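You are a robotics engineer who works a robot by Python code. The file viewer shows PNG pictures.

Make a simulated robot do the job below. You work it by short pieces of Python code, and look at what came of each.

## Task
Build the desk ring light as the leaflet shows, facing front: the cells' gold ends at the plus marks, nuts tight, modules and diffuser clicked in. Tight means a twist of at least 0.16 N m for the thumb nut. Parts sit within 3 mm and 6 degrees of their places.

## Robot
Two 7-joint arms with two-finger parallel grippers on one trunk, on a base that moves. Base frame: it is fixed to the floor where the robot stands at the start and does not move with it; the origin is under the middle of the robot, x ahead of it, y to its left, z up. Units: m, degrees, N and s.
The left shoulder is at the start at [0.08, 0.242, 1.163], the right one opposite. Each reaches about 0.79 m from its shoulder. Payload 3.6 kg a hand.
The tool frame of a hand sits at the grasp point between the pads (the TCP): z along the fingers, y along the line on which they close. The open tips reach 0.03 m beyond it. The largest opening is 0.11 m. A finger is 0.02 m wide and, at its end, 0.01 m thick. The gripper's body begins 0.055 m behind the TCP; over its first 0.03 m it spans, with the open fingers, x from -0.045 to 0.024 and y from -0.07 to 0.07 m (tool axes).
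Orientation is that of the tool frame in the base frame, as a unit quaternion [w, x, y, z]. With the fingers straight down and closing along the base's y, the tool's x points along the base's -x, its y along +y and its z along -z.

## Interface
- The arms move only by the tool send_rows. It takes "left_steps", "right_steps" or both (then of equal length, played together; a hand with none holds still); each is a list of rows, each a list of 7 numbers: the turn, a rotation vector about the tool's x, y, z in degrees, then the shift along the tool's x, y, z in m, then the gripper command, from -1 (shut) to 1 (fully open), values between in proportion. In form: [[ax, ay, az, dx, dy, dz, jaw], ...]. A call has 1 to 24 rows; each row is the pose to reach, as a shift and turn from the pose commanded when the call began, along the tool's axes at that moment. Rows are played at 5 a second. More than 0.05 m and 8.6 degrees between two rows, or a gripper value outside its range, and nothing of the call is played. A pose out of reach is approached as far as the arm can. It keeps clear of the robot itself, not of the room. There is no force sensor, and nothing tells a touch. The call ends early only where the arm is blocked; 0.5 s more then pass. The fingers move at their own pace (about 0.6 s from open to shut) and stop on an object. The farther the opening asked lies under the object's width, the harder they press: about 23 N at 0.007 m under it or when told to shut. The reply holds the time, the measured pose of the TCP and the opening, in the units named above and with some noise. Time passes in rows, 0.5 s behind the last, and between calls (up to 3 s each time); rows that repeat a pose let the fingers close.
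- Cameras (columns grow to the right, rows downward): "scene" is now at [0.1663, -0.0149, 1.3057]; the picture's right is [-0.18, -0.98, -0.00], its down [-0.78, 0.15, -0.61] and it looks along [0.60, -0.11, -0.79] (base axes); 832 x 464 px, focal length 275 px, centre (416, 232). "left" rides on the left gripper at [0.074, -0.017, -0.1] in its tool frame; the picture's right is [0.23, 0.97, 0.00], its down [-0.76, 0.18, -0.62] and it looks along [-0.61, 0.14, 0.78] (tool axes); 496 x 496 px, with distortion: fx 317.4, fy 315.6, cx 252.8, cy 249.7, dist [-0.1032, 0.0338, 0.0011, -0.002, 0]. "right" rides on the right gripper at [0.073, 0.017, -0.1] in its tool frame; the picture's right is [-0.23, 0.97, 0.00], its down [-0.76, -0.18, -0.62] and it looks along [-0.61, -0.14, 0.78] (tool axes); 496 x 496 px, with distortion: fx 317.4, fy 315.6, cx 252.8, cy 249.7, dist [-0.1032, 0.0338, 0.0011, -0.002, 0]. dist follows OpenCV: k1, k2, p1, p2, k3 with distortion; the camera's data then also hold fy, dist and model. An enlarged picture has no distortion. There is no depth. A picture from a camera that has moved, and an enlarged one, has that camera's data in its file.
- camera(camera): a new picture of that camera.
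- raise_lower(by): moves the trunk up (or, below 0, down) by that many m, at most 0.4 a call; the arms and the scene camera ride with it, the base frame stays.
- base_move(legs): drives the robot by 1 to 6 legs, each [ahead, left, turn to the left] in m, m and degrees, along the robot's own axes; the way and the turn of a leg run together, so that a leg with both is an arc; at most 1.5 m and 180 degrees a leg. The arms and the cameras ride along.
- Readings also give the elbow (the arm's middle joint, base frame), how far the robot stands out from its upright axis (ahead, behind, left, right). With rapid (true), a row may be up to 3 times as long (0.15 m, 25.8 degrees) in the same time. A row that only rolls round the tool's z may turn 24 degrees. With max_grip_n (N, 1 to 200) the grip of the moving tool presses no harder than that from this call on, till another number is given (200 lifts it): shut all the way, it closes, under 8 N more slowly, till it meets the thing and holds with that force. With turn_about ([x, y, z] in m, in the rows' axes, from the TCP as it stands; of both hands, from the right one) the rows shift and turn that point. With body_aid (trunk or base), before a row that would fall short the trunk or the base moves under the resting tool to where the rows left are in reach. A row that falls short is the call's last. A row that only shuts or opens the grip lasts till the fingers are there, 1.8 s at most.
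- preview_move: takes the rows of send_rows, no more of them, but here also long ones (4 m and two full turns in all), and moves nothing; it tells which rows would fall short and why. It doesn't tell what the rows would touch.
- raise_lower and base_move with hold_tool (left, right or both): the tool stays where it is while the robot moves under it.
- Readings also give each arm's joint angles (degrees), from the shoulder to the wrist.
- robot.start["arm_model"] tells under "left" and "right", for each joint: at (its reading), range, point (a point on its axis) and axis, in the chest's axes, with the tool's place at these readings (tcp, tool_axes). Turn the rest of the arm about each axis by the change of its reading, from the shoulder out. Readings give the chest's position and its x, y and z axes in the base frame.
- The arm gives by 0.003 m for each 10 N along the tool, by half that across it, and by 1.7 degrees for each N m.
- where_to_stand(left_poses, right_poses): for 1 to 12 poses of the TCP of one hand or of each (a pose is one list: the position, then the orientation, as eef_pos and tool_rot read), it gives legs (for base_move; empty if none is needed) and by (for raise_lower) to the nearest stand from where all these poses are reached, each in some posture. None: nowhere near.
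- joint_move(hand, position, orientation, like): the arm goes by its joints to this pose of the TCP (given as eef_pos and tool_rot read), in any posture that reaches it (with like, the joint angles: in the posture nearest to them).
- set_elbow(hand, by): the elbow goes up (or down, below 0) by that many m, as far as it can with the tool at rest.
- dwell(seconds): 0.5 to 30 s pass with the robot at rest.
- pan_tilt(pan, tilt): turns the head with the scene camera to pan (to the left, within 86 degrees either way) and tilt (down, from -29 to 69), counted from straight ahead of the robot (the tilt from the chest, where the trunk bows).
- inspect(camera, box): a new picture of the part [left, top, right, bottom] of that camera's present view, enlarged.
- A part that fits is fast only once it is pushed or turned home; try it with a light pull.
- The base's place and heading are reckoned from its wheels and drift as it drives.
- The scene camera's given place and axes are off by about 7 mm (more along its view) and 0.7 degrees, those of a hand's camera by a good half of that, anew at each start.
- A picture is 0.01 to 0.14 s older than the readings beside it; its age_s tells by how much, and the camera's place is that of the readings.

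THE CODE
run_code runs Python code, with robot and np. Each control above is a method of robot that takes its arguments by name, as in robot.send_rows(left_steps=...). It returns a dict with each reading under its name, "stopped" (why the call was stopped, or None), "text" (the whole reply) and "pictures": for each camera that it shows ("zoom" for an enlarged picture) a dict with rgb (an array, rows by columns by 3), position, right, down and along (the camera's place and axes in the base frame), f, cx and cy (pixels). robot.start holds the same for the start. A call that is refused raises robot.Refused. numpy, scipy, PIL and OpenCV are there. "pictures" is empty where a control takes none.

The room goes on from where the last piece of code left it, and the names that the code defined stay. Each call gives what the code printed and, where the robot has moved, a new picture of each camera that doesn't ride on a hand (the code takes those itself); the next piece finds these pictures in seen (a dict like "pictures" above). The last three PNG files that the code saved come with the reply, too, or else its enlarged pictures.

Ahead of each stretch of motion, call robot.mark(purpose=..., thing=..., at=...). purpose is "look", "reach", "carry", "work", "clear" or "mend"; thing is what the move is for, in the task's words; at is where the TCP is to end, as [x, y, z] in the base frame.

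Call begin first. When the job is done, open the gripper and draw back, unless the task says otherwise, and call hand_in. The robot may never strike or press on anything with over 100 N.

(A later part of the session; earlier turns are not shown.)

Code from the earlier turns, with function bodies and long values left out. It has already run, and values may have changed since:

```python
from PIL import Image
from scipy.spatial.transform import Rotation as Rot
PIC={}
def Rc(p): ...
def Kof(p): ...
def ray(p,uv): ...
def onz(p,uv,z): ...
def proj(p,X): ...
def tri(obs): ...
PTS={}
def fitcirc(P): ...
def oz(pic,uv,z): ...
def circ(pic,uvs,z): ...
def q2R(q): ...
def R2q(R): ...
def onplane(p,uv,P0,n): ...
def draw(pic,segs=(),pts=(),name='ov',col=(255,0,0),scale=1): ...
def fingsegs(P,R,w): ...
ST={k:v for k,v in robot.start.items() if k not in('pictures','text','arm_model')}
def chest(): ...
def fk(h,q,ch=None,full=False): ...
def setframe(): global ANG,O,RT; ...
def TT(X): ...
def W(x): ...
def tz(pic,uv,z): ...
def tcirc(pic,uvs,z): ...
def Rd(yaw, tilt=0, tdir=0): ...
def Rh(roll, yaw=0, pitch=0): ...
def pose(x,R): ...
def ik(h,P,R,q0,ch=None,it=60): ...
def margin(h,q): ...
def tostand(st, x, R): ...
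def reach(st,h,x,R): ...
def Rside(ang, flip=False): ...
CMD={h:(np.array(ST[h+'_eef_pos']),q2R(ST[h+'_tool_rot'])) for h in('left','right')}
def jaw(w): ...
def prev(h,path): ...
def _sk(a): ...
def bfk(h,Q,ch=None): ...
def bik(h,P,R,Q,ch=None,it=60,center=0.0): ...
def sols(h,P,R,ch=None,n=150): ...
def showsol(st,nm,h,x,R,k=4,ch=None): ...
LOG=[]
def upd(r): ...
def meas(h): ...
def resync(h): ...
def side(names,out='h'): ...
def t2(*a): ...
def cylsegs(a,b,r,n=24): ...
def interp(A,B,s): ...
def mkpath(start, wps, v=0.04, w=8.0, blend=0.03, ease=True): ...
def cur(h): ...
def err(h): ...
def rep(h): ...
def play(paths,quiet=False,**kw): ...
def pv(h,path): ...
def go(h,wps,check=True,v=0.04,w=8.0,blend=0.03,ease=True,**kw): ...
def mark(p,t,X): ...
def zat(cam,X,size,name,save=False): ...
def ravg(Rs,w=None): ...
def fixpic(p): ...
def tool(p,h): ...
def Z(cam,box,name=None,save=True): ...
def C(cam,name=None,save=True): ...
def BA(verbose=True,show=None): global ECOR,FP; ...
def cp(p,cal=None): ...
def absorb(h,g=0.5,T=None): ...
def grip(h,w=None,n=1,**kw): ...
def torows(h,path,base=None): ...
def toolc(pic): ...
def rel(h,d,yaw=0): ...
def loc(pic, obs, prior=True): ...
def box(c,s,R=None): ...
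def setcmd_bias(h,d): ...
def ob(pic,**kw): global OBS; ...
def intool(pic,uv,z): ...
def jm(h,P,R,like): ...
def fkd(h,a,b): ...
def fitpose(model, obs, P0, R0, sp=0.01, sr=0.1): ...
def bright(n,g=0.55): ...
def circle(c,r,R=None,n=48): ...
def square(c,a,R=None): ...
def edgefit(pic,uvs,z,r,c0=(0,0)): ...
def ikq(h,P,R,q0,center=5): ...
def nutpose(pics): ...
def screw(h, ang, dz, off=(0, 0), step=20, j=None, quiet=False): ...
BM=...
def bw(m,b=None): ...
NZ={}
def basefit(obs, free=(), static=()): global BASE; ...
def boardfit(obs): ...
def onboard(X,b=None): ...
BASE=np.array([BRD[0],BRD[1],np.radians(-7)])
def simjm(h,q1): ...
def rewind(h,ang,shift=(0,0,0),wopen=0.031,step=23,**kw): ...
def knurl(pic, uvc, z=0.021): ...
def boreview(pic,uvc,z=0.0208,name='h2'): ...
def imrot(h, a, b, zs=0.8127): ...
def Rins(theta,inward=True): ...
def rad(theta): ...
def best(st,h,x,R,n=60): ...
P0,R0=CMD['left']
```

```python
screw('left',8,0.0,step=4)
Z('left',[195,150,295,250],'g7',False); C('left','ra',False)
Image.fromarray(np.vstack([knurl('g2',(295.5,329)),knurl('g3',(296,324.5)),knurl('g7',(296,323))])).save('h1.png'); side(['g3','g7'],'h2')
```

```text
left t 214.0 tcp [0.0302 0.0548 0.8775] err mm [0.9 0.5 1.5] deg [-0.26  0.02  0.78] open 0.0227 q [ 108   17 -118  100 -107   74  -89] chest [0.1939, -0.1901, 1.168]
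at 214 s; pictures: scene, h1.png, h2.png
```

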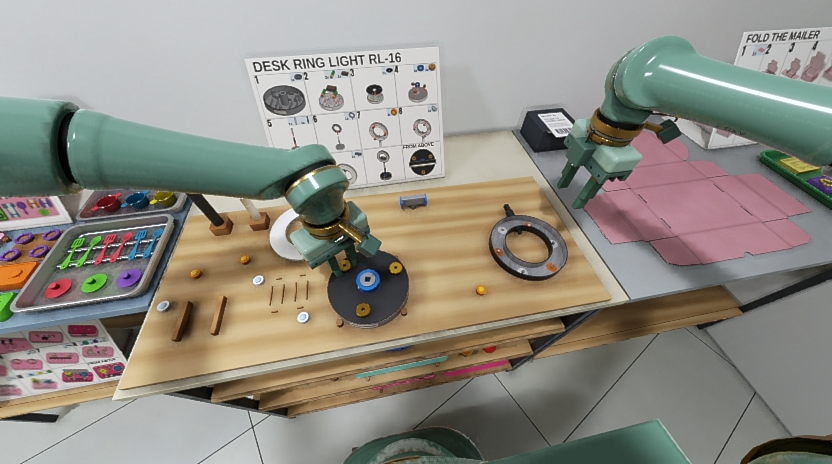

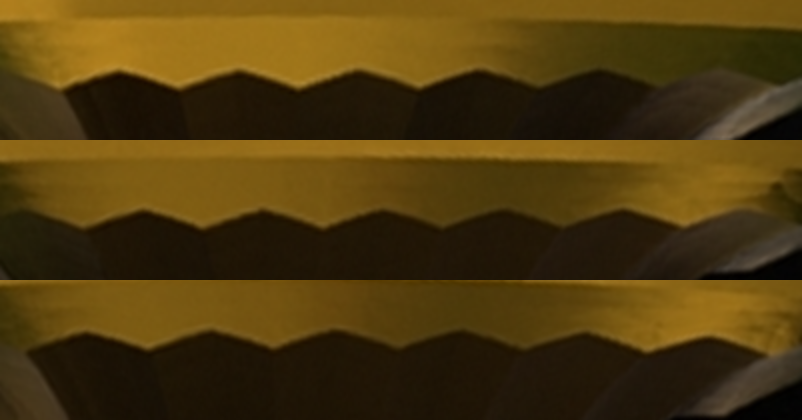

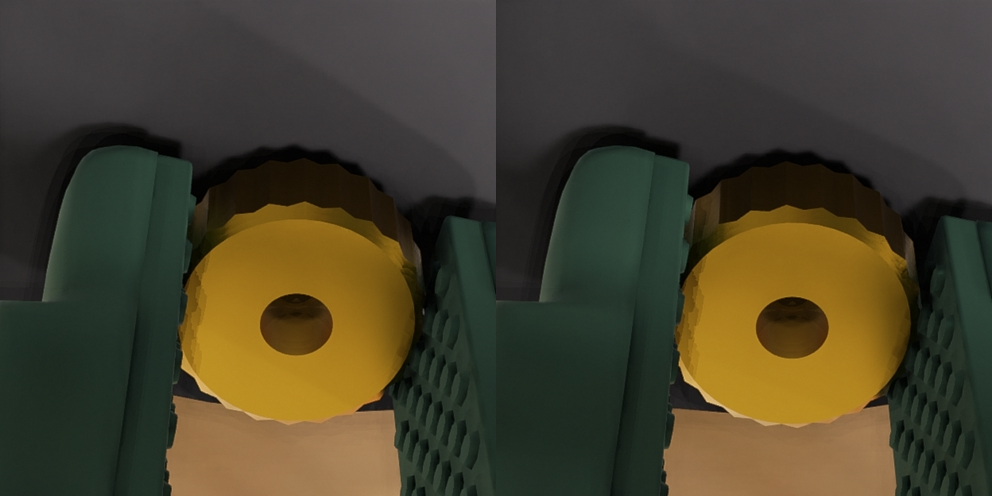

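```python
j0=ST['left_joint angles']
mark('clear','thumb nut',rel('left',[0,0,0.05])[0])
grip('left',0.032)
C('left','rb',False); print(imrot('left','ra','rb',0.83),j0,ST['left_joint angles'])
blk=onboard(W([0.197,0.3086,0.94])); print(TT(blk))
P0,R0=CMD['left']; hv=blk+[0,0,0.03+0.025]
mark('reach','black pole',blk+[0,0,0.003])
go('left',[(P0+[0,0,0.05],Rd(32),jaw(0.032),0.025),(W([0.09,0.17,1.0]),Rd(55),jaw(0.036)),(hv+[0,0,0.01],Rd(80),jaw(0.036)),(hv,Rd(80),jaw(0.036),0.012)],blend=0.035)
C('left','l2',False); zat('left',blk,84,'g2'); zat('left',PTS['silT'],84,'g3'); side(['l2','g2','g3'],'h1')
zat('scene',W([0.19,0.28,0.88]),78,'c7',True); zat('scene',W([-0.01,0.01,0.845]),78,'c8',True)
```

```text
left t 214.6 tcp [0.0285 0.0556 0.877 ] err mm [-0.9  1.2  1. ] deg [-0.44 -0.43  0.19] open 0.0316 q [ 108   17 -118  101 -108   74  -89] chest [0.194, -0.19, 1.1679]
(np.float64(-0.7114121371382175), 35) [107.6, 16.7, -118.0, 100.3, -107.1, 74.5, -89.1] [107.8, 16.8, -118.2, 100.8, -107.6, 74.1, -89.0]
[0.1915 0.3215 0.94  ]
left t 217.5 tcp [0.1893 0.3227 0.9953] err mm [-2.2  1.2  0.3] deg [-0.08  0.08  0.51] open 0.0353 q [ 117   36 -121   64  -96   94 -106] chest [0.1939, -0.1898, 1.168]
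at 217 s; pictures: scene, h1.png, c7.png, c8.png
```

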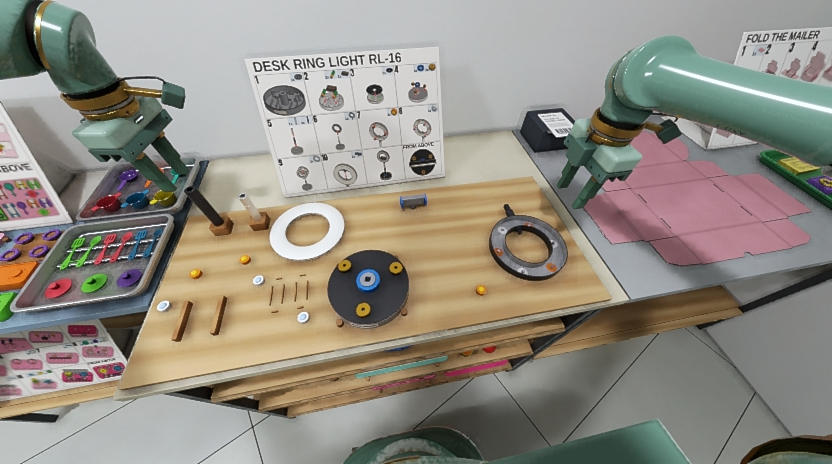

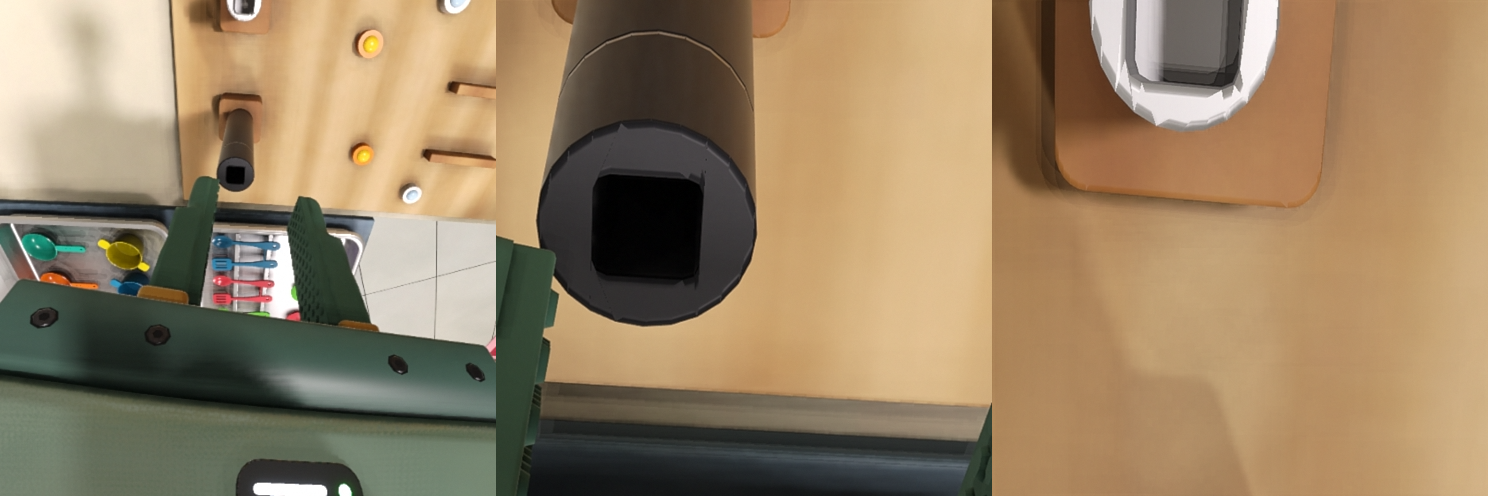

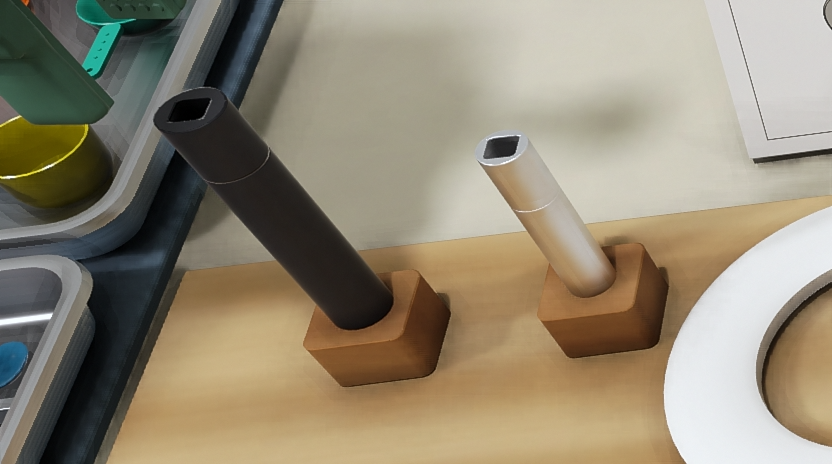

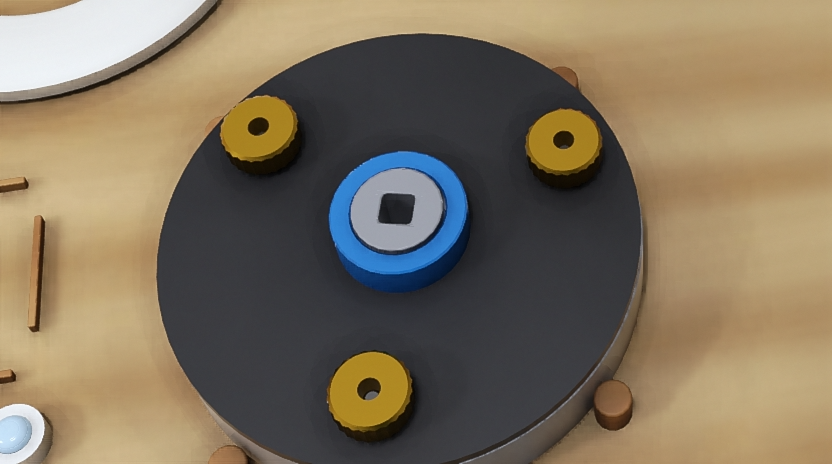

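```python
zat('left',PTS['o1'],84,'e1');zat('left',PTS['o2'],84,'e2');zat('left',PTS['w3'],84,'e3'); side(['e1','e2','e3'])
X,e=t2('g2',(647-496,223),'c7',(190,110)); print(X,e)
print(tcirc('g2',[(537-496,220),(757-496,220),(645-496,119),(648-496,326)],X[2]-0.0005))
c=[tz('g2',u,X[2]) for u in[(592-496,190),(591-496,262),(703-496,195),(699-496,268),(610-496,175),(685-496,177),(610-496,275),(682-496,277)]]
for i in range(0,8,2): d=c[i+1]-c[i]; print(np.degrees(np.arctan2(d[1],d[0])).round(1),end=' ')
print('side',np.linalg.norm(c[0]-c[2]))
print('holder top',t2('c7',(304,342),'l2',(263,95)),'pole foot',edgefit('c7',[(335,325),(360,329),(385,316),(393,300)],0.84,0.01,(0.19,0.32)))
print('silver',t2('c7',(502,148.5),'g3',(1185-992,10)))
NZ['nL']=0.8546
for it in range(2): basefit([('c8','sq',(396.5,209)),('c8','nL',(258.5,126)),('c8','nF',(369,388.5)),('c8','nR',(563.5,139.5))],[],[('c8','pegFR',(614.5,398)),('c8','w1',(15,434))])
```

```text
[0.2001 0.322  0.9356] [0.5, 0.5]
(array([0.2003, 0.322 ]), np.float64(0.0105), array([-0.1, -0.1,  0.1,  0.1]))
89.8 89.7 -178.2 -178.4 side 0.010328784938517249
holder top (array([0.1767, 0.3115, 0.8519]), [15.7, 15.7]) pole foot (array([0.1961, 0.3196]), array([ 0.14, -0.07,  0.02,  0.1 ]))
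silver (array([0.1995, 0.2424, 0.9051]), [0.1, 0.1])
base [-8.14 13.9 ] yaw -13.26 res [ 0.4 -0.5  0.4  0.9 -0.  -0.7 -0.4  0.4  1.3 -0.7 -1.5  0.6]
base [-8.17 13.96] yaw -13.28 res [ 0.3 -0.5  0.4  0.9 -0.2 -0.7 -0.5  0.5  1.4 -0.8 -1.4  0.5]
at 217 s; pictures: h.png
```

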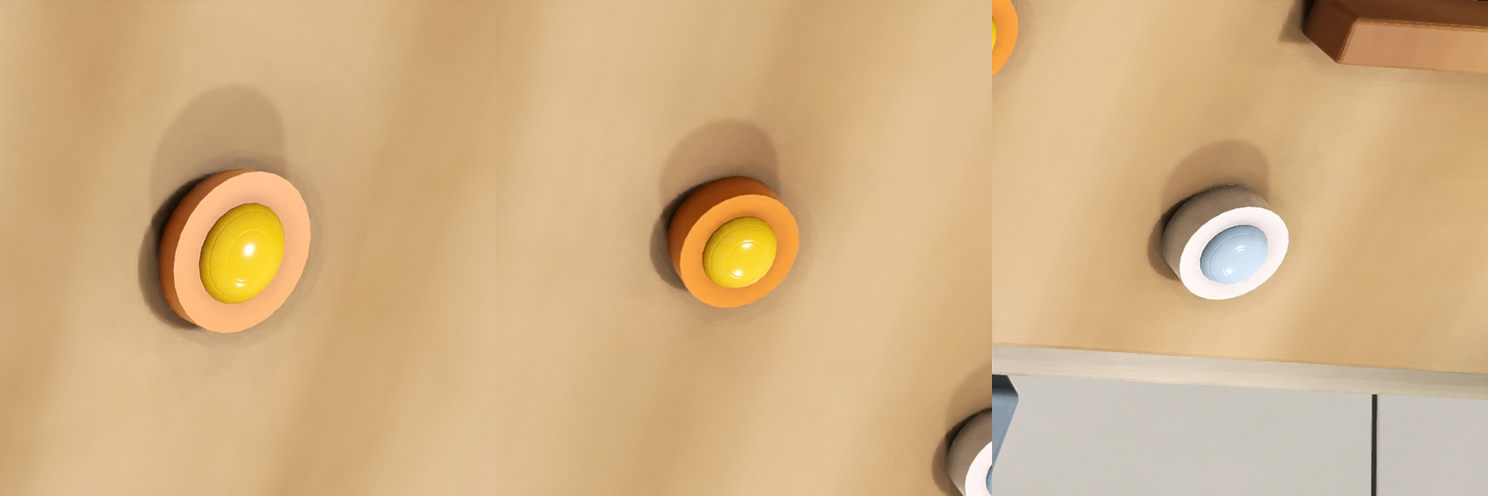

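```python
loc(None,{'e1':dict(o1=(242,251)),'e2':dict(o2=(739.5-496,251)),'e3':dict(w3=(1234-992,253))})
X,e=t2('g2',(647-496,223),'c7',(190,110)); print(X,e,TT(toolc('g2')[0]))
absorb('left',0.7,toolc('g2'))
tg=W([X[0],X[1],0.9306])
path=mkpath(cur('left'),[(tg+[0,0,0.042],Rd(80),jaw(0.036),0.02),(tg,Rd(80),jaw(0.034),0.018)],blend=0.01); P,R,j=path[-1]
play({'left':path+[(P,R,j),(P,R,-1.0)]})
assert 0.017<ST['left_opening']<0.023
Z('left',[195,130,335,270],'g1',False)
yb=80-0.5+np.degrees(BASE[2]); hv=W([BASE[0],BASE[1],0.858+0.113+0.008])
mark('carry','black pole',hv-[0,0,0.026])
go('left',[(tg+[0,0,0.03],Rd(80),-1,0.014),(tg+[0,0,0.075],Rd(80),-1,0.03),(hv+[0,0,0.03],Rd(yb),-1),(hv,Rd(yb),-1,0.012)],blend=0.025)
Z('left',[195,130,335,270],'g2',False); zat('left',bw(BM['sq']),84,'g3'); zat('scene',bw(BM['sq'])+[0,0,0.01],78,'c7'); side(['g1','g2','g3'],'h1'); side(['c7'],'h2')
```

```text
loc ('left', 217.5) [0.13 0.09 0.59] [-0.02  0.02 -0.04] res [-0.5  0.6  0.6 -0.   0.1 -0.6]
[0.1999 0.3225 0.9356] [0.7, 0.7] [0.1897 0.3233 0.9951]
left t 219.3 tcp [0.2006 0.3219 0.9303] err mm [ 0.8 -0.6 -0.3] deg [-0.32 -0.18 -0.16] open 0.0202 q [ 109   34 -120   59  -95   87 -105] chest [0.1939, -0.1899, 1.168]
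left t 222.8 tcp [-0.0073  0.014   0.9781] err mm [ 0.8  0.  -0.9] deg [-0.17 -0.15 -0.13] open 0.0202 q [ 118   14 -109  107 -101   85  -50] chest [0.1942, -0.1901, 1.1674]
at 223 s; pictures: scene, h1.png, h2.png
```

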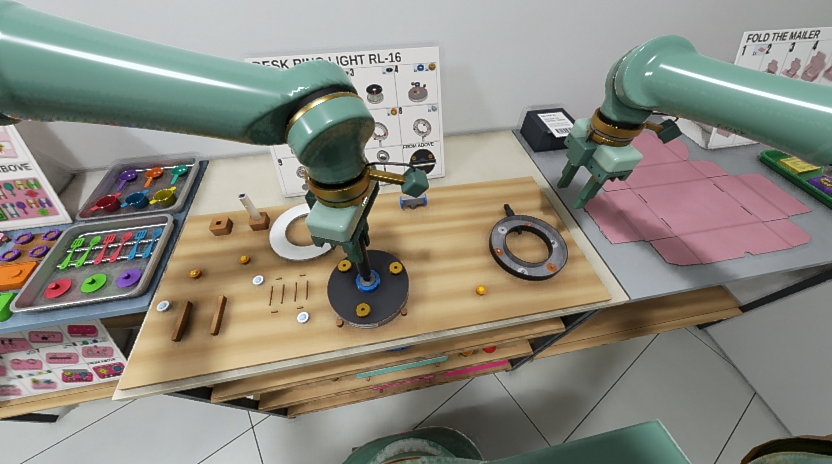

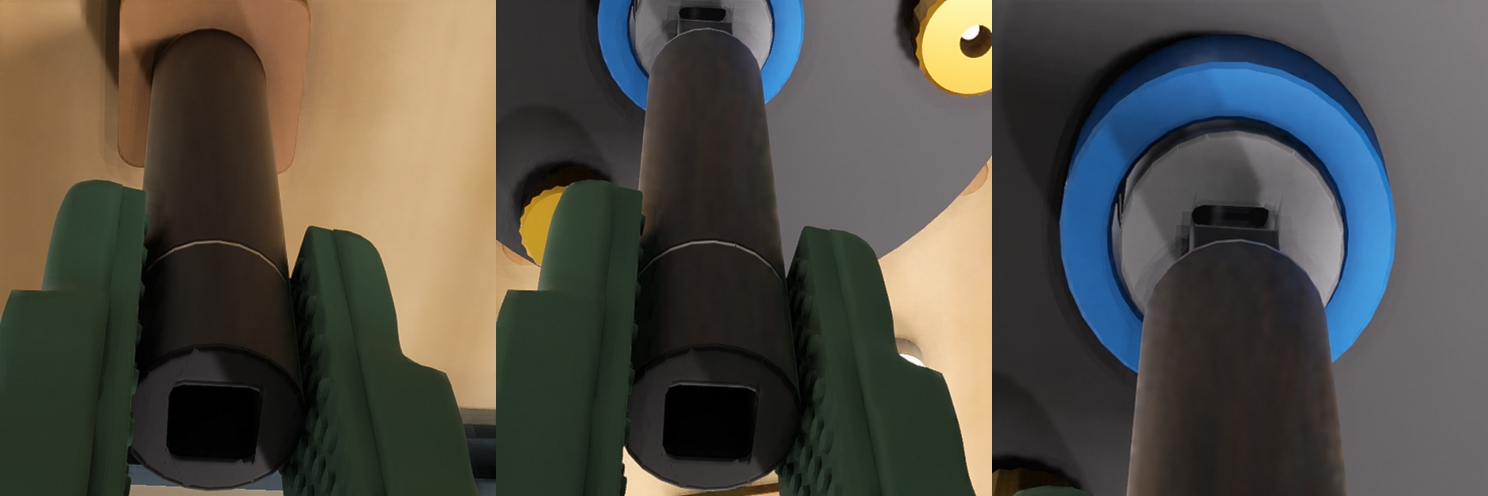

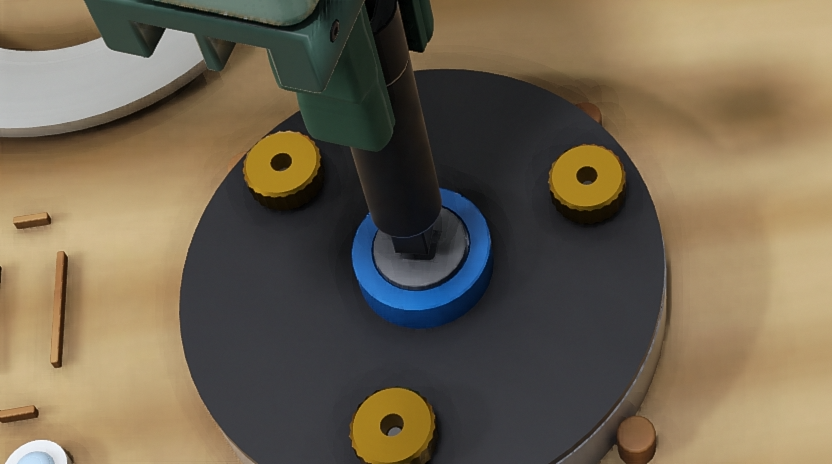

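```python
zat('scene',bw(BM['sq'])+[0,0,0.008],26,'c8'); zat('left',bw(BM['sq']),50,'g4'); side([bright('g4',0.5),bright('c8',0.5)],'h1')
```

```text
at 223 s; pictures: h1.png
```

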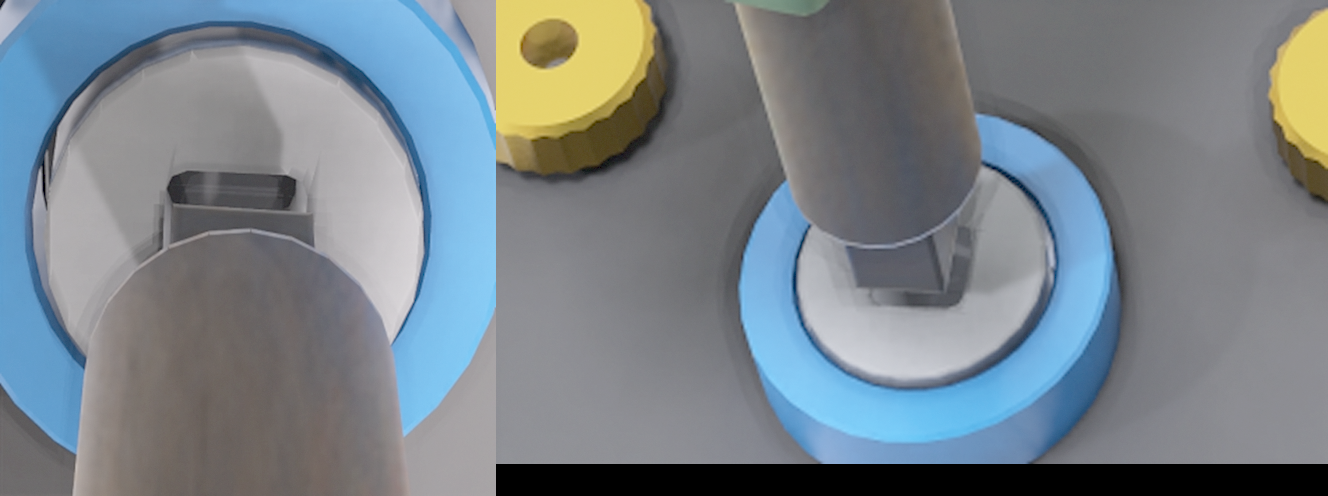

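```python
zat('left',bw([0.028,-0.0485,0.8546]),84,'e1');zat('left',bw([-0.056,0,0.8546]),84,'e2'); side(['e1','e2'])
```

```text
at 223 s; pictures: h.png
```

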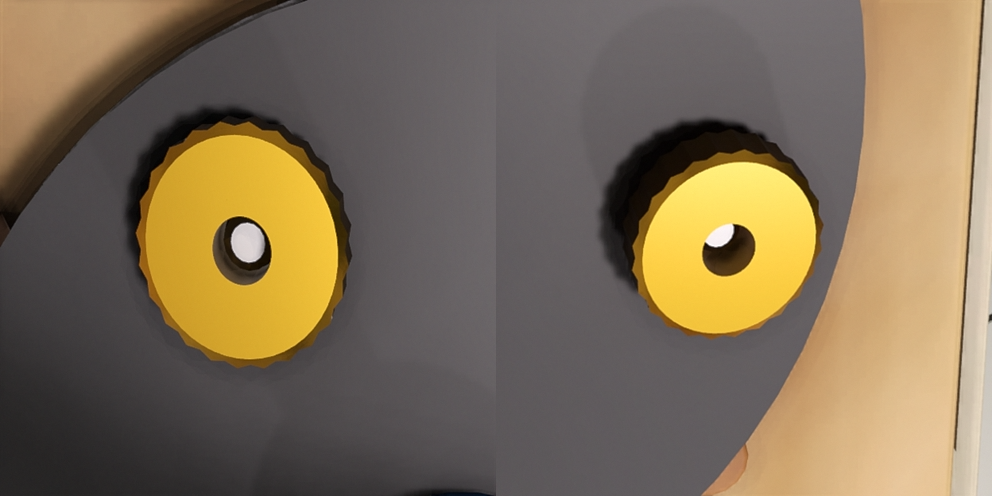

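```python
basefit([('e1','nR',(242,251)),('e2','nF',(729-496,250)),('c7','nL',(281,161)),('c7','nR',(586,175)),('c7','nF',(392,425))],[],[('c7','pegFR',(638,434))])
def RB(): return RT@Rot.from_rotvec([0,0,BASE[2]]).as_matrix()
a=0.005; TEN={'mm':np.array([-a,-a,0]),'pm':np.array([a,-a,0]),'mp':np.array([-a,a,0]),'pp':np.array([a,a,0])}
Pt,Rt=fitpose(TEN,[('g4','mm',(313,212)),('g4','pm',(172,207)),('c8','mm',(946-496,291)),('c8','mp',(857-496,286))],bw([0,0,0.865]),RB(),sr=0.02)
print('tenon rel socket',(Pt-bw(BM['sq']))@RT,np.degrees(Rot.from_matrix(RB().T@Rt).as_rotvec()))
P,R=toolc('g4'); print('tenon in tool',(Pt-P)@R, 'tool',TT(P))
S=square(bw(BM['sq']),0.0104,RB())+circle(bw([0,0,0.8573]),0.014)+square(Pt,0.01,Rt)
PIC['t1']=dict(PIC['g4'],rgb=bright('g4',0.5));PIC['t2']=dict(PIC['c8'],rgb=bright('c8',0.5)); side([draw('t1',S,name=None),draw('t2',S,name=None)],'h1')
```

```text
base [-7.9  13.59] yaw -13.27 res [ 0.3  0.1 -0.1 -0.1  0.1  1.4  0.2  0.  -0.4 -1.4  0.1  0.1]
fit res [-0.3 -0.   0.5 -0.3 -0.1 -0.6 -0.3  0.3]
tenon rel socket [-0.0001  0.001   0.0044] [ 0.1975 -0.2368  0.155 ]
tenon in tool [-0.0004  0.0006  0.1169] tool [-0.0078  0.0143  0.9784]
at 223 s; pictures: h1.png
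```

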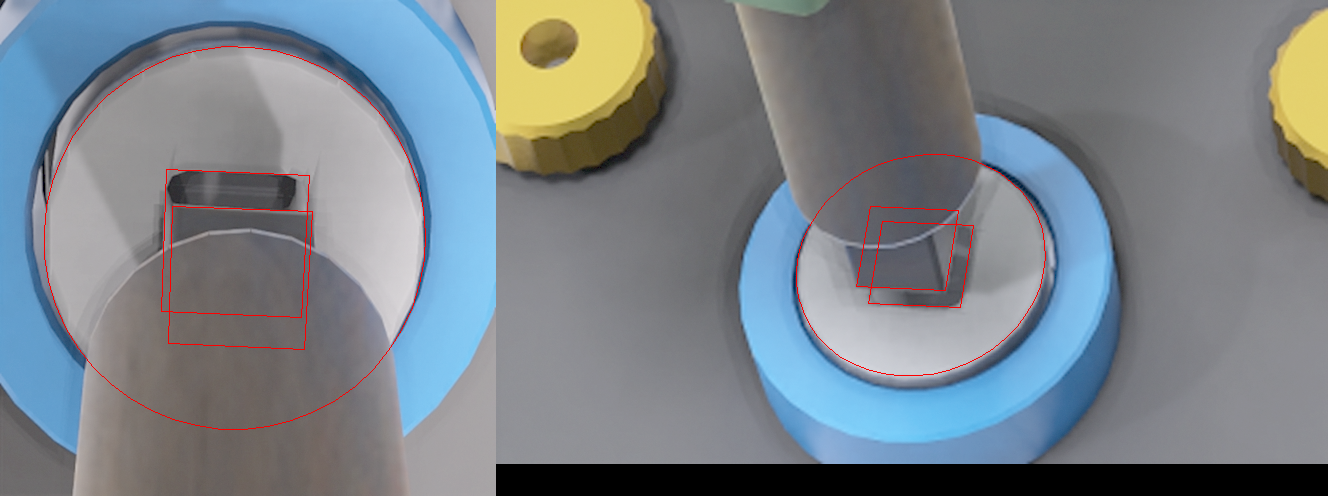

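```python
A=rel('left',[0.0001,-0.0011,-0.002]);B=rel('left',[0.0001,-0.0011,-0.0045]);Cc=rel('left',[0.0001,-0.0011,-0.007]);D=rel('left',[0.0001,-0.0011,-0.010])
play({'left':[(*A,-1),(*A,-1),(*B,-1),(*Cc,-1),(*D,-1)]}); print(fkd('left',LOG[-2],LOG[-1]))
zat('scene',bw(BM['sq'])+[0,0,0.008],26,'c8'); zat('left',bw(BM['sq']),50,'g4'); side([bright('g4',0.5),bright('c8',0.5)],'h1')
```

```text
left t 224.1 tcp [-0.0079  0.0129  0.9701] err mm [0.2 0.  1.1] deg [-0.17 -0.15 -0.03] open 0.0202 q [ 117   13 -110  107 -102   84  -50] chest [0.1941, -0.1901, 1.1674]
[ 0.0453 -1.4817 -9.7074]
at 224 s; pictures: scene, h1.png
```

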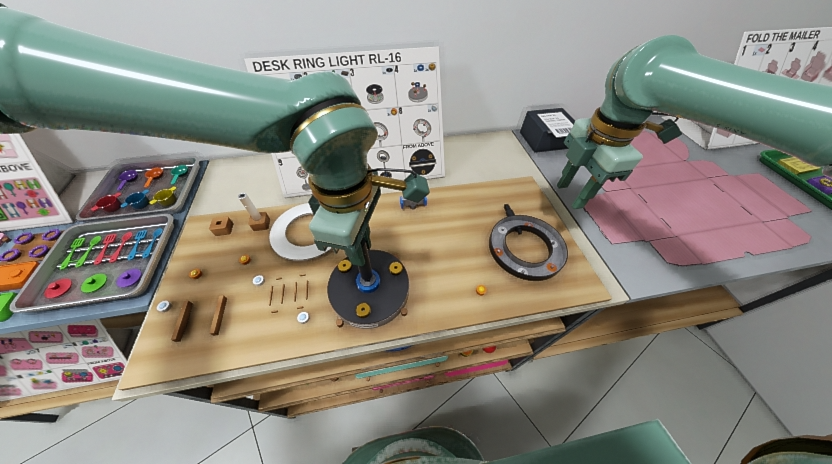

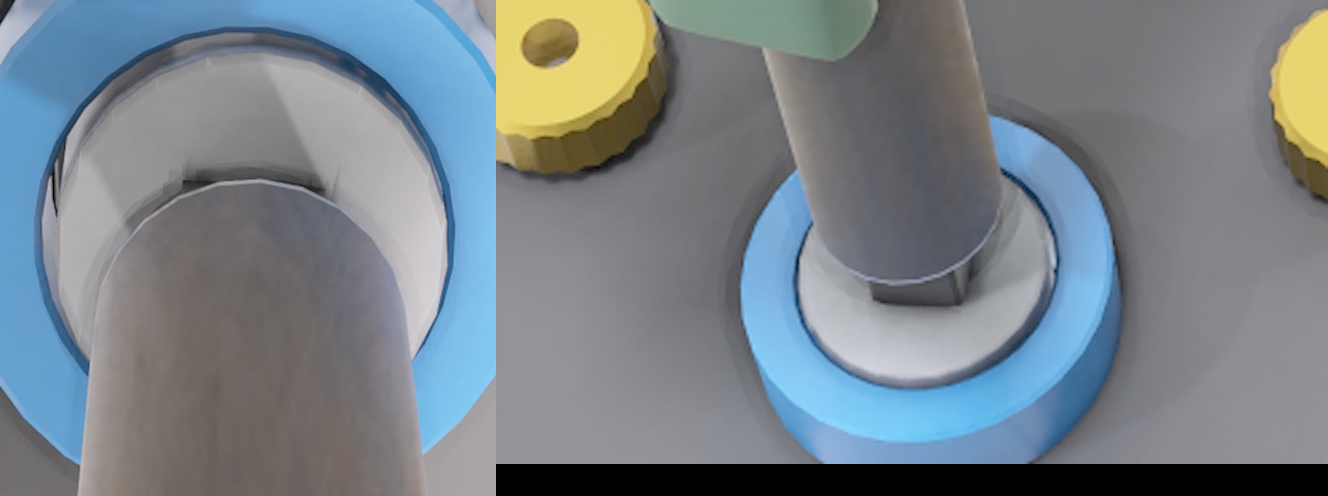

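```python
mark('work','black pole',rel('left',[0,0,-0.014])[0])
go('left',[(*rel('left',[0,0,-0.0165]),-1)],v=0.005,ease=False); print(fkd('left',LOG[-2],LOG[-1]))
zat('scene',bw(BM['sq'])+[0,0,0.008],26,'c8'); zat('left',bw(BM['sq']),50,'g4'); Z('left',[195,130,335,270],'g5',False); side([bright('g4',0.5),'g5',bright('c8',0.5)],'h1')
```

```text
left t 225.4 tcp [-0.0089  0.0124  0.954 ] err mm [-0.8 -0.4  1.5] deg [-0.19 -0.31 -0.03] open 0.0202 q [ 116   13 -111  106 -103   82  -48] chest [0.1938, -0.1899, 1.1675]
[  0.8999   0.5033 -15.1594]
at 225 s; pictures: scene, h1.png
```

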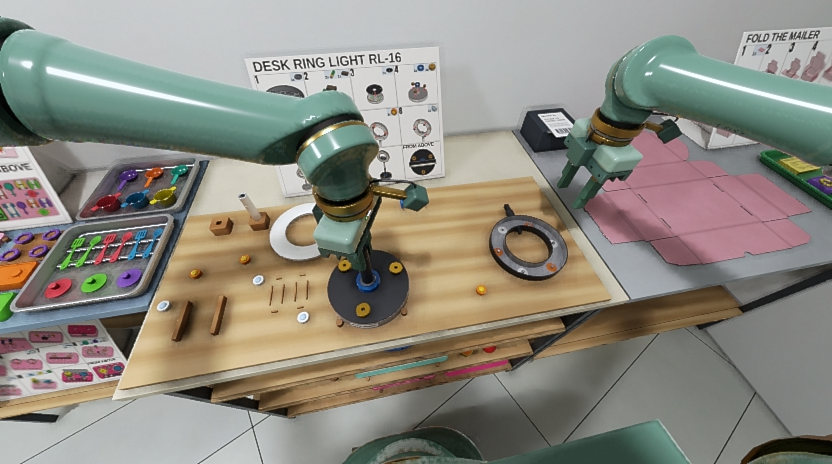

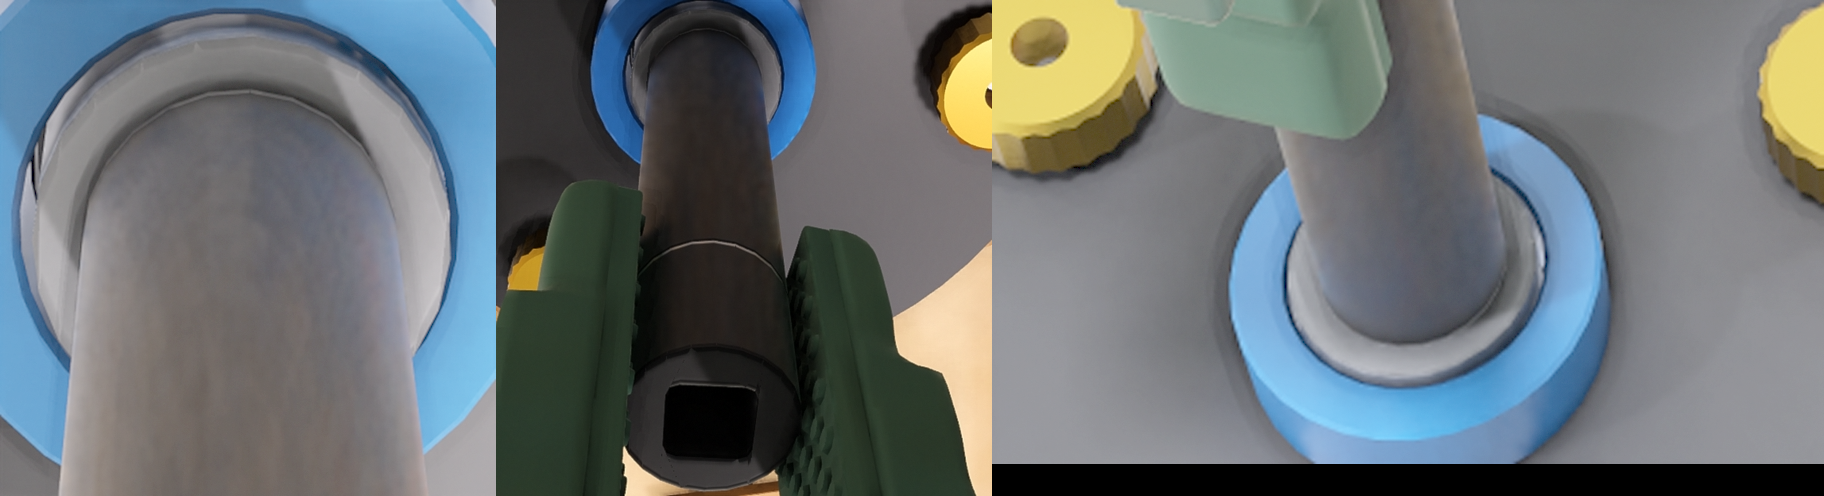

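```python
Pp,Rp=CMD['left']
play({'left':[(Pp+[0,0,-0.003],Rp,-1),(Pp+[0,0,-0.006],Rp,-1)]}); print(fkd('left',LOG[-2],LOG[-1]))
Z('left',[195,110,335,250],'g1',False); Z('scene',[330,255,420,330],'c1',False)
play({'left':[(Pp+[0,0,-0.001],Rp,-1),(Pp+[0,0,0.0025],Rp,-1),(Pp+[0,0,0.0045],Rp,-1)]}); print(fkd('left',LOG[-2],LOG[-1]))
Z('left',[195,110,335,250],'g2',False); Z('scene',[330,255,420,330],'c2',False); side(['g1','g2'],'h1'); side(['c1','c2'],'h2')
```

```text
left t 225.9 tcp [-0.0087  0.0123  0.9539] err mm [-0.7 -0.6  7.4] deg [-0.1  -0.24 -0.03] open 0.0202 q [ 115   13 -111  106 -103   83  -49] chest [0.194, -0.1903, 1.1678]
[-0.0525 -0.7797 -0.4893]
left t 226.9 tcp [-0.0078  0.0122  0.9576] err mm [ 0.3 -0.7  0.6] deg [-0.09 -0.07 -0.13] open 0.0202 q [ 116   13 -110  106 -103   83  -49] chest [0.1957, -0.1893, 1.1657]
[-0.9797  0.2944  3.7588]
at 227 s; pictures: scene, h1.png, h2.png
```

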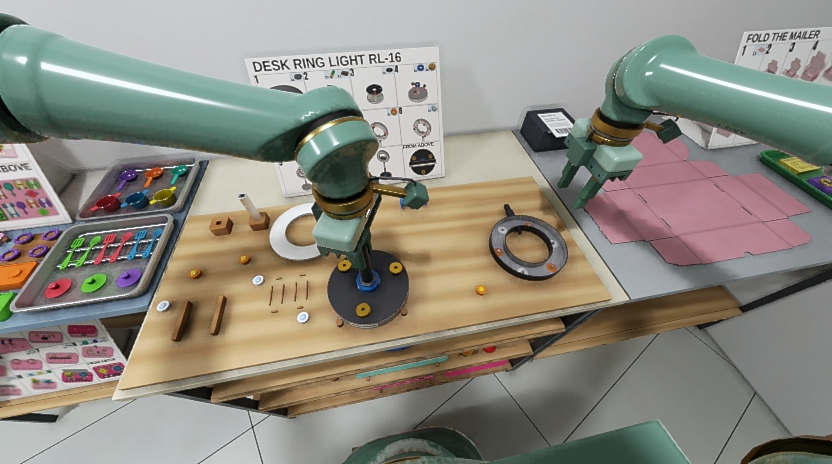

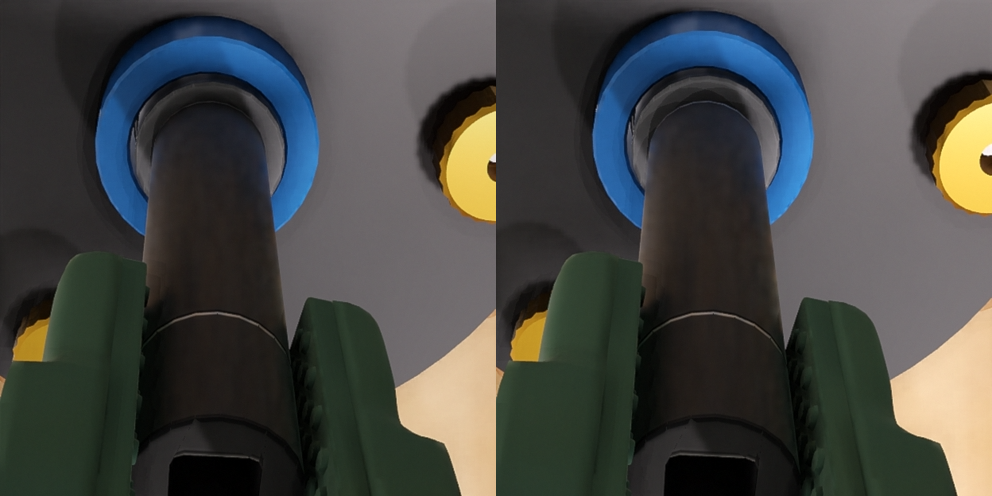

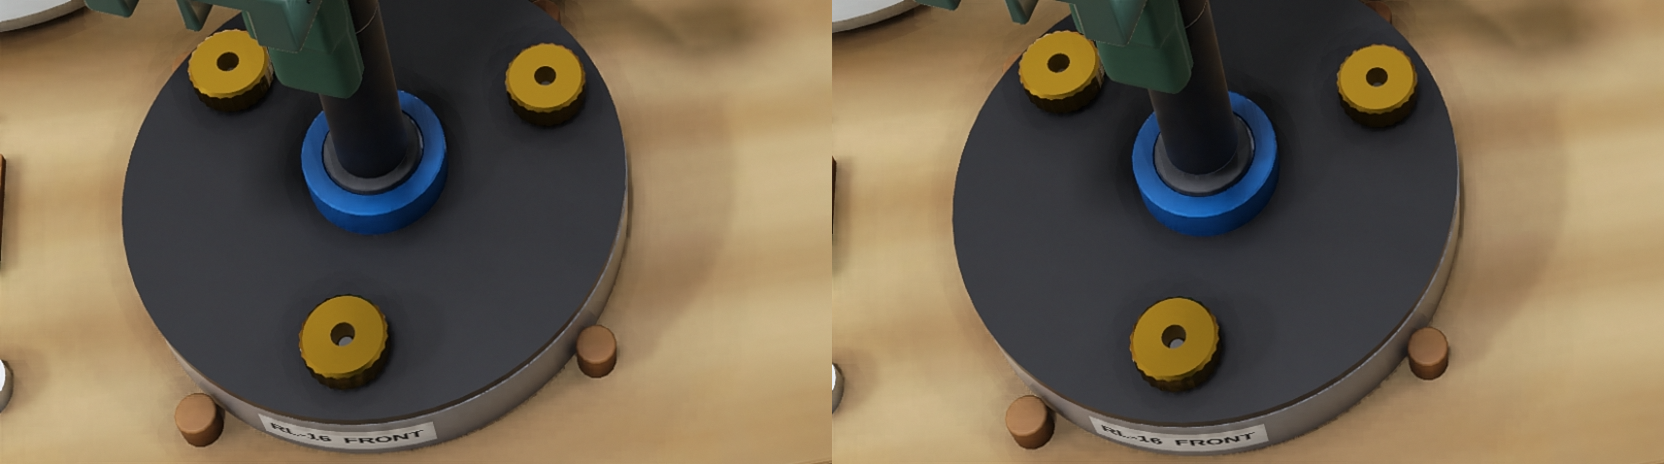

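```python
mark('mend','base',Pp+[0,0,0.001])
c0=Pp+[0,0,0.001]
def yawed(R,a): return Rot.from_rotvec([0,0,np.radians(a)]).as_matrix()@R
path=[(c0,Rp,-1)]+[(c0+RT@np.array([0.0007,0.0012,0])*s,yawed(Rp,15.0*s),-1) for s in(0.15,0.4,0.65,0.88,1)]
play({'left':path})
zat('scene',W([-0.01,0.01,0.845]),78,'c8',True); Z('left',[195,170,335,310],'g2',False); side(['g2'])
```

```text
left t 228.4 tcp [-0.007   0.0148  0.954 ] err mm [0.3 0.7 0.5] deg [-0.15 -0.17 -0.56] open 0.0202 q [ 116   13 -111  107 -102   82  -34] chest [0.1949, -0.1906, 1.1666]
at 228 s; pictures: scene, c8.png, h.png
```

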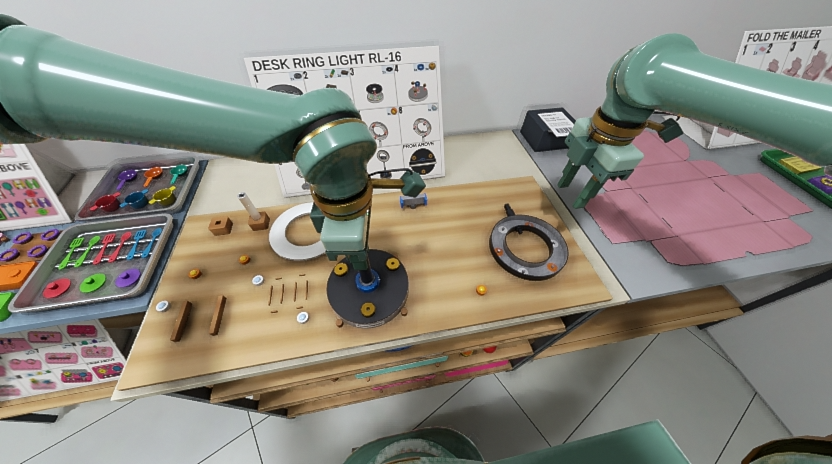

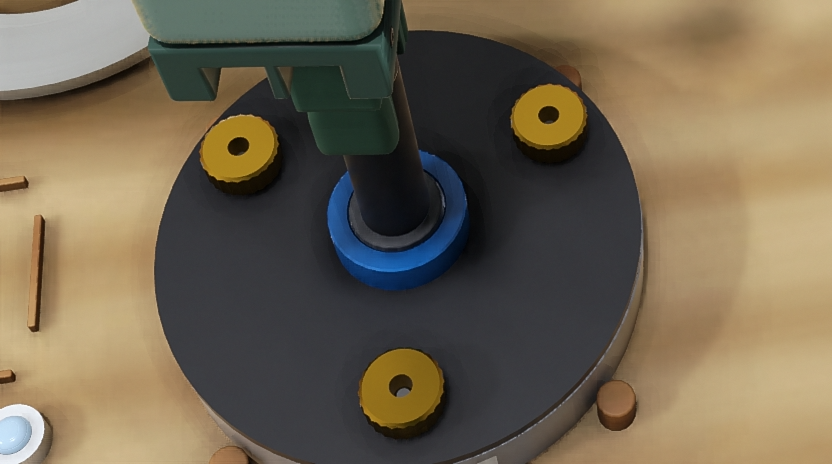

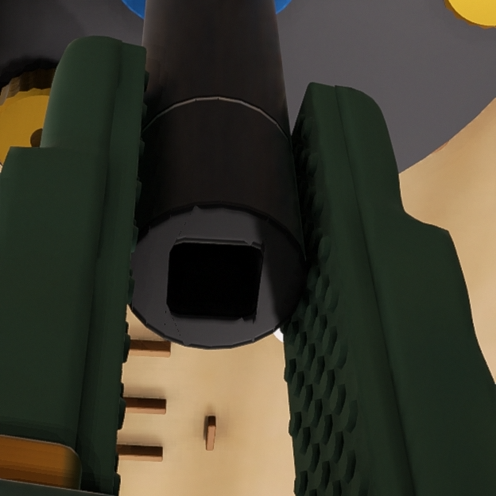

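```python
BASE[2]=0
for it in range(2): basefit([('c8','nL',(238.5,146)),('c8','nF',(400.5,385)),('c8','nR',(549,114.5))],[],[('c8','pegFR',(617.5,398)),('c8','w1',(15,434))])
P,R=meas('left'); print('hand yaw',np.degrees(Rot.from_matrix(R@Rd(80).T).as_rotvec()))
```

```text
base [-7.41 14.77] yaw -3.6 res [ 0.7  0.6  0.3 -0.6 -0.8  0.4  1.6 -0.9 -1.8  0.6]
base [-7.38 14.82] yaw -3.67 res [ 0.8  0.4 -0.  -0.6 -0.8  0.5  1.8 -0.9 -1.7  0.6]
hand yaw [-0.1931 -0.1233  0.6663]
at 228 s; pictures: none, as the robot has not moved
```

```python
P0,R0=CMD['left']
play({'left':[(P0,yawed(R0,2),-1),(P0,yawed(R0,3.5),-1),(P0,yawed(R0,3.5),-1),(P0,yawed(R0,1),-1),(P0,yawed(R0,-1.8),-1),(P0,yawed(R0,-1.8),-1),(P0,yawed(R0,-1.8),jaw(0.032))]})
sil=W([0.1995,0.2426,0.9051]); hv=sil+[0,0,0.03+0.022]
mark('reach','silver pole',sil+[0,0,-0.002])
go('left',[(P0+[0,0,0.06],Rd(80),jaw(0.032),0.025),(hv+[0,0,0.045],Rd(80),jaw(0.032)),(hv,Rd(80),jaw(0.032),0.018)],blend=0.03)
zat('left',sil,84,'g2'); zat('left',PTS['o1'],84,'e1'); zat('scene',sil,40,'c7'); side(['g2','e1','c7'],'h1')
zat('scene',W([-0.01,0.01,0.89]),100,'c8',True)
```

```text
left t 230.1 tcp [-0.0082  0.0144  0.9544] err mm [-0.8  0.3  0.9] deg [-0.31 -0.34  0.  ] open 0.0323 q [ 116   13 -111  107 -103   82  -35] chest [0.195, -0.1907, 1.1665]
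left t 233.1 tcp [0.2005 0.2445 0.9576] err mm [1.  1.9 0.5] deg [ 0.09 -0.24 -0.1 ] open 0.0323 q [ 112   27 -119   63  -95   89  -96] chest [0.1951, -0.1905, 1.1666]
at 233 s; pictures: scene, h1.png, c8.png
```

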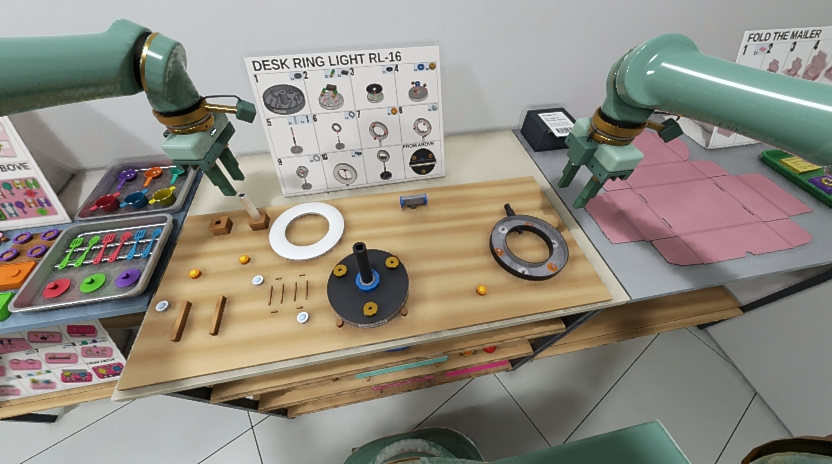

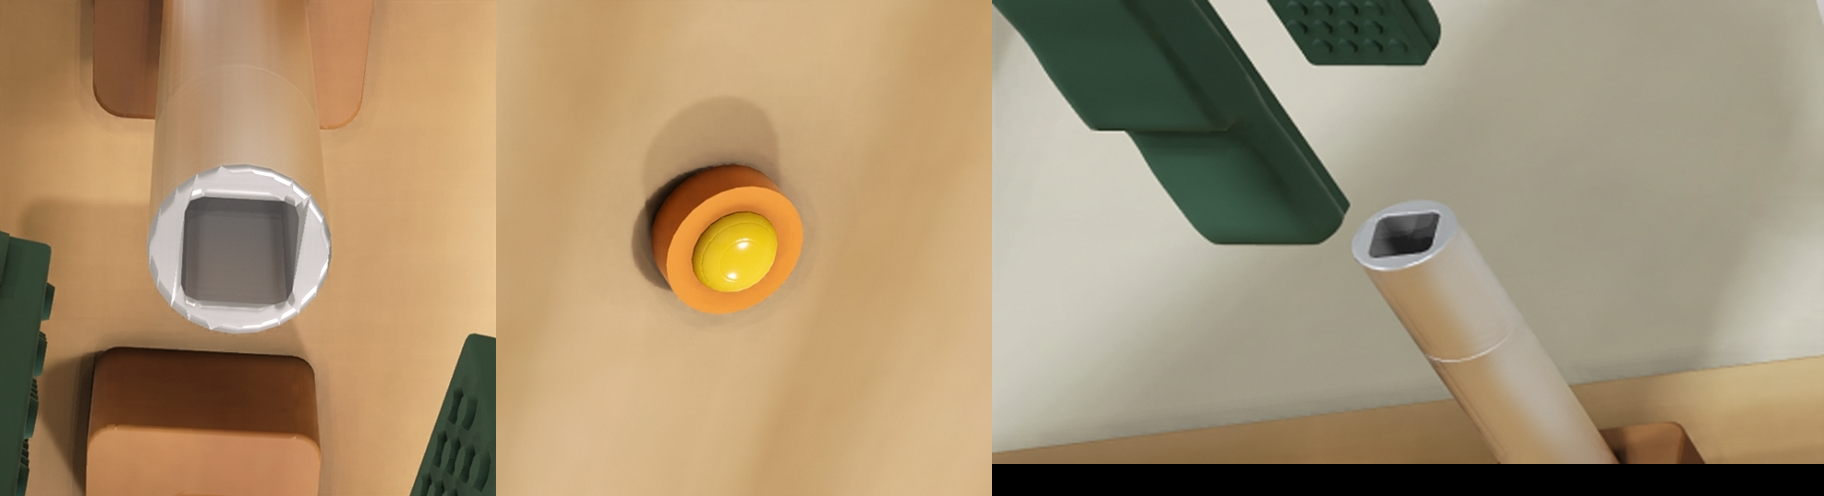

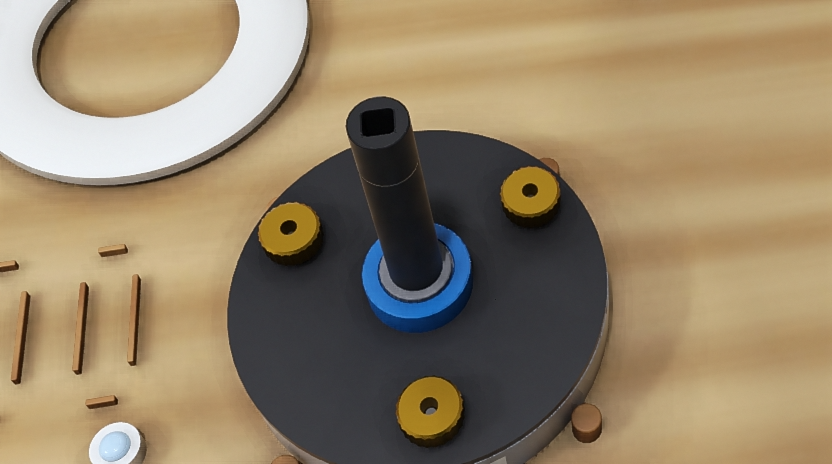

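```python
loc('e1',dict(o1=(735-496,250)))
for it in range(2): basefit([('c8','nL',(288.5,227)),('c8','nF',(429,405.5)),('c8','nR',(530,190))],[],[('c8','pegFR',(588,417)),('c8','w1',(115,446))])
X,e=t2('g2',(240,249),'c7',(1404.5-992,234.5)); print(X,e,TT(toolc('g2')[0]),tcirc('g2',[(149,250),(331,250),(240,164),(240,333)],X[2]-0.0005))
c=[tz('g2',u,X[2]) for u in[(185,212),(182,288),(298,218),(292,292),(200,197),(284,201),(200,304),(278,305)]]
for i in range(0,8,2): d=c[i+1]-c[i]; print(np.degrees(np.arctan2(d[1],d[0])).round(1),end=' ')
ZB=0.9583; bt=tz('c8',(378,122.5),ZB); print('black top',bt)
absorb('left',0.7,toolc('g2'))
tg=W([X[0],X[1],X[2]-0.002])
path=mkpath(cur('left'),[(tg+[0,0,0.035],Rd(80),jaw(0.032),0.02),(tg,Rd(80),jaw(0.03),0.018)],blend=0.01); P,R,j=path[-1]
play({'left':path+[(P,R,j),(P,R,-1.0)]})
assert 0.014<ST['left_opening']<0.019
Z('left',[195,130,335,270],'g1',False)
hv=W([bt[0],bt[1],ZB+0.0885+0.006])
mark('carry','silver pole',hv-[0,0,0.026])
go('left',[(tg+[0,0,0.03],Rd(80),-1,0.014),(tg+[0,0,0.10],Rd(80),-1,0.035),(hv+[0.03,0.03,0.025],Rd(80),-1),(hv+[0,0,0.02],Rd(80),-1,0.02),(hv,Rd(80),-1,0.012)],blend=0.025)
Z('left',[195,130,335,270],'g2',False); zat('left',W(bt),50,'g4'); zat('scene',W(bt)+[0,0,0.006],30,'c8'); side(['g1','g2'],'h1'); side([bright('g4',0.6),bright('c8',0.6)],'h2')
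```

```text
loc ('left', 233.1) [ 0.23  0.13 -0.05] [-0.01  0.02  0.01] res [0.1 0.1]
base [-7.33 14.07] yaw -0.31 res [ 0.5  0.2 -0.5 -0.4 -0.1  0.5  0.2 -0.3  0.1  0.3]
base [-7.33 14.03] yaw -0.21 res [ 0.4  0.4 -0.2 -0.5 -0.2  0.3  0.1 -0.2 -0.   0.3]
[0.1997 0.2426 0.9048] [0.2, 0.2] [0.2002 0.2437 0.9584] (array([0.1997, 0.2429]), np.float64(0.0084), array([-0.1, -0.1,  0.1,  0.1]))
90.2 90.2 -180.0 -177.9 black top [-0.0086  0.0137  0.9583]
left t 234.8 tcp [0.1986 0.2412 0.9026] err mm [-1.1 -1.4 -0.2] deg [ 0.  0. -0.] open 0.0161 q [ 106   26 -119   61  -96   84  -94] chest [0.1951, -0.1906, 1.1665]
left t 238.2 tcp [-0.0087  0.0121  1.0535] err mm [-0.1 -1.6  0.7] deg [ 0.    0.   -0.16] open 0.0161 q [ 127   14 -105  105  -93   92  -44] chest [0.1946, -0.191, 1.163]
at 238 s; pictures: scene, h1.png, h2.png
```

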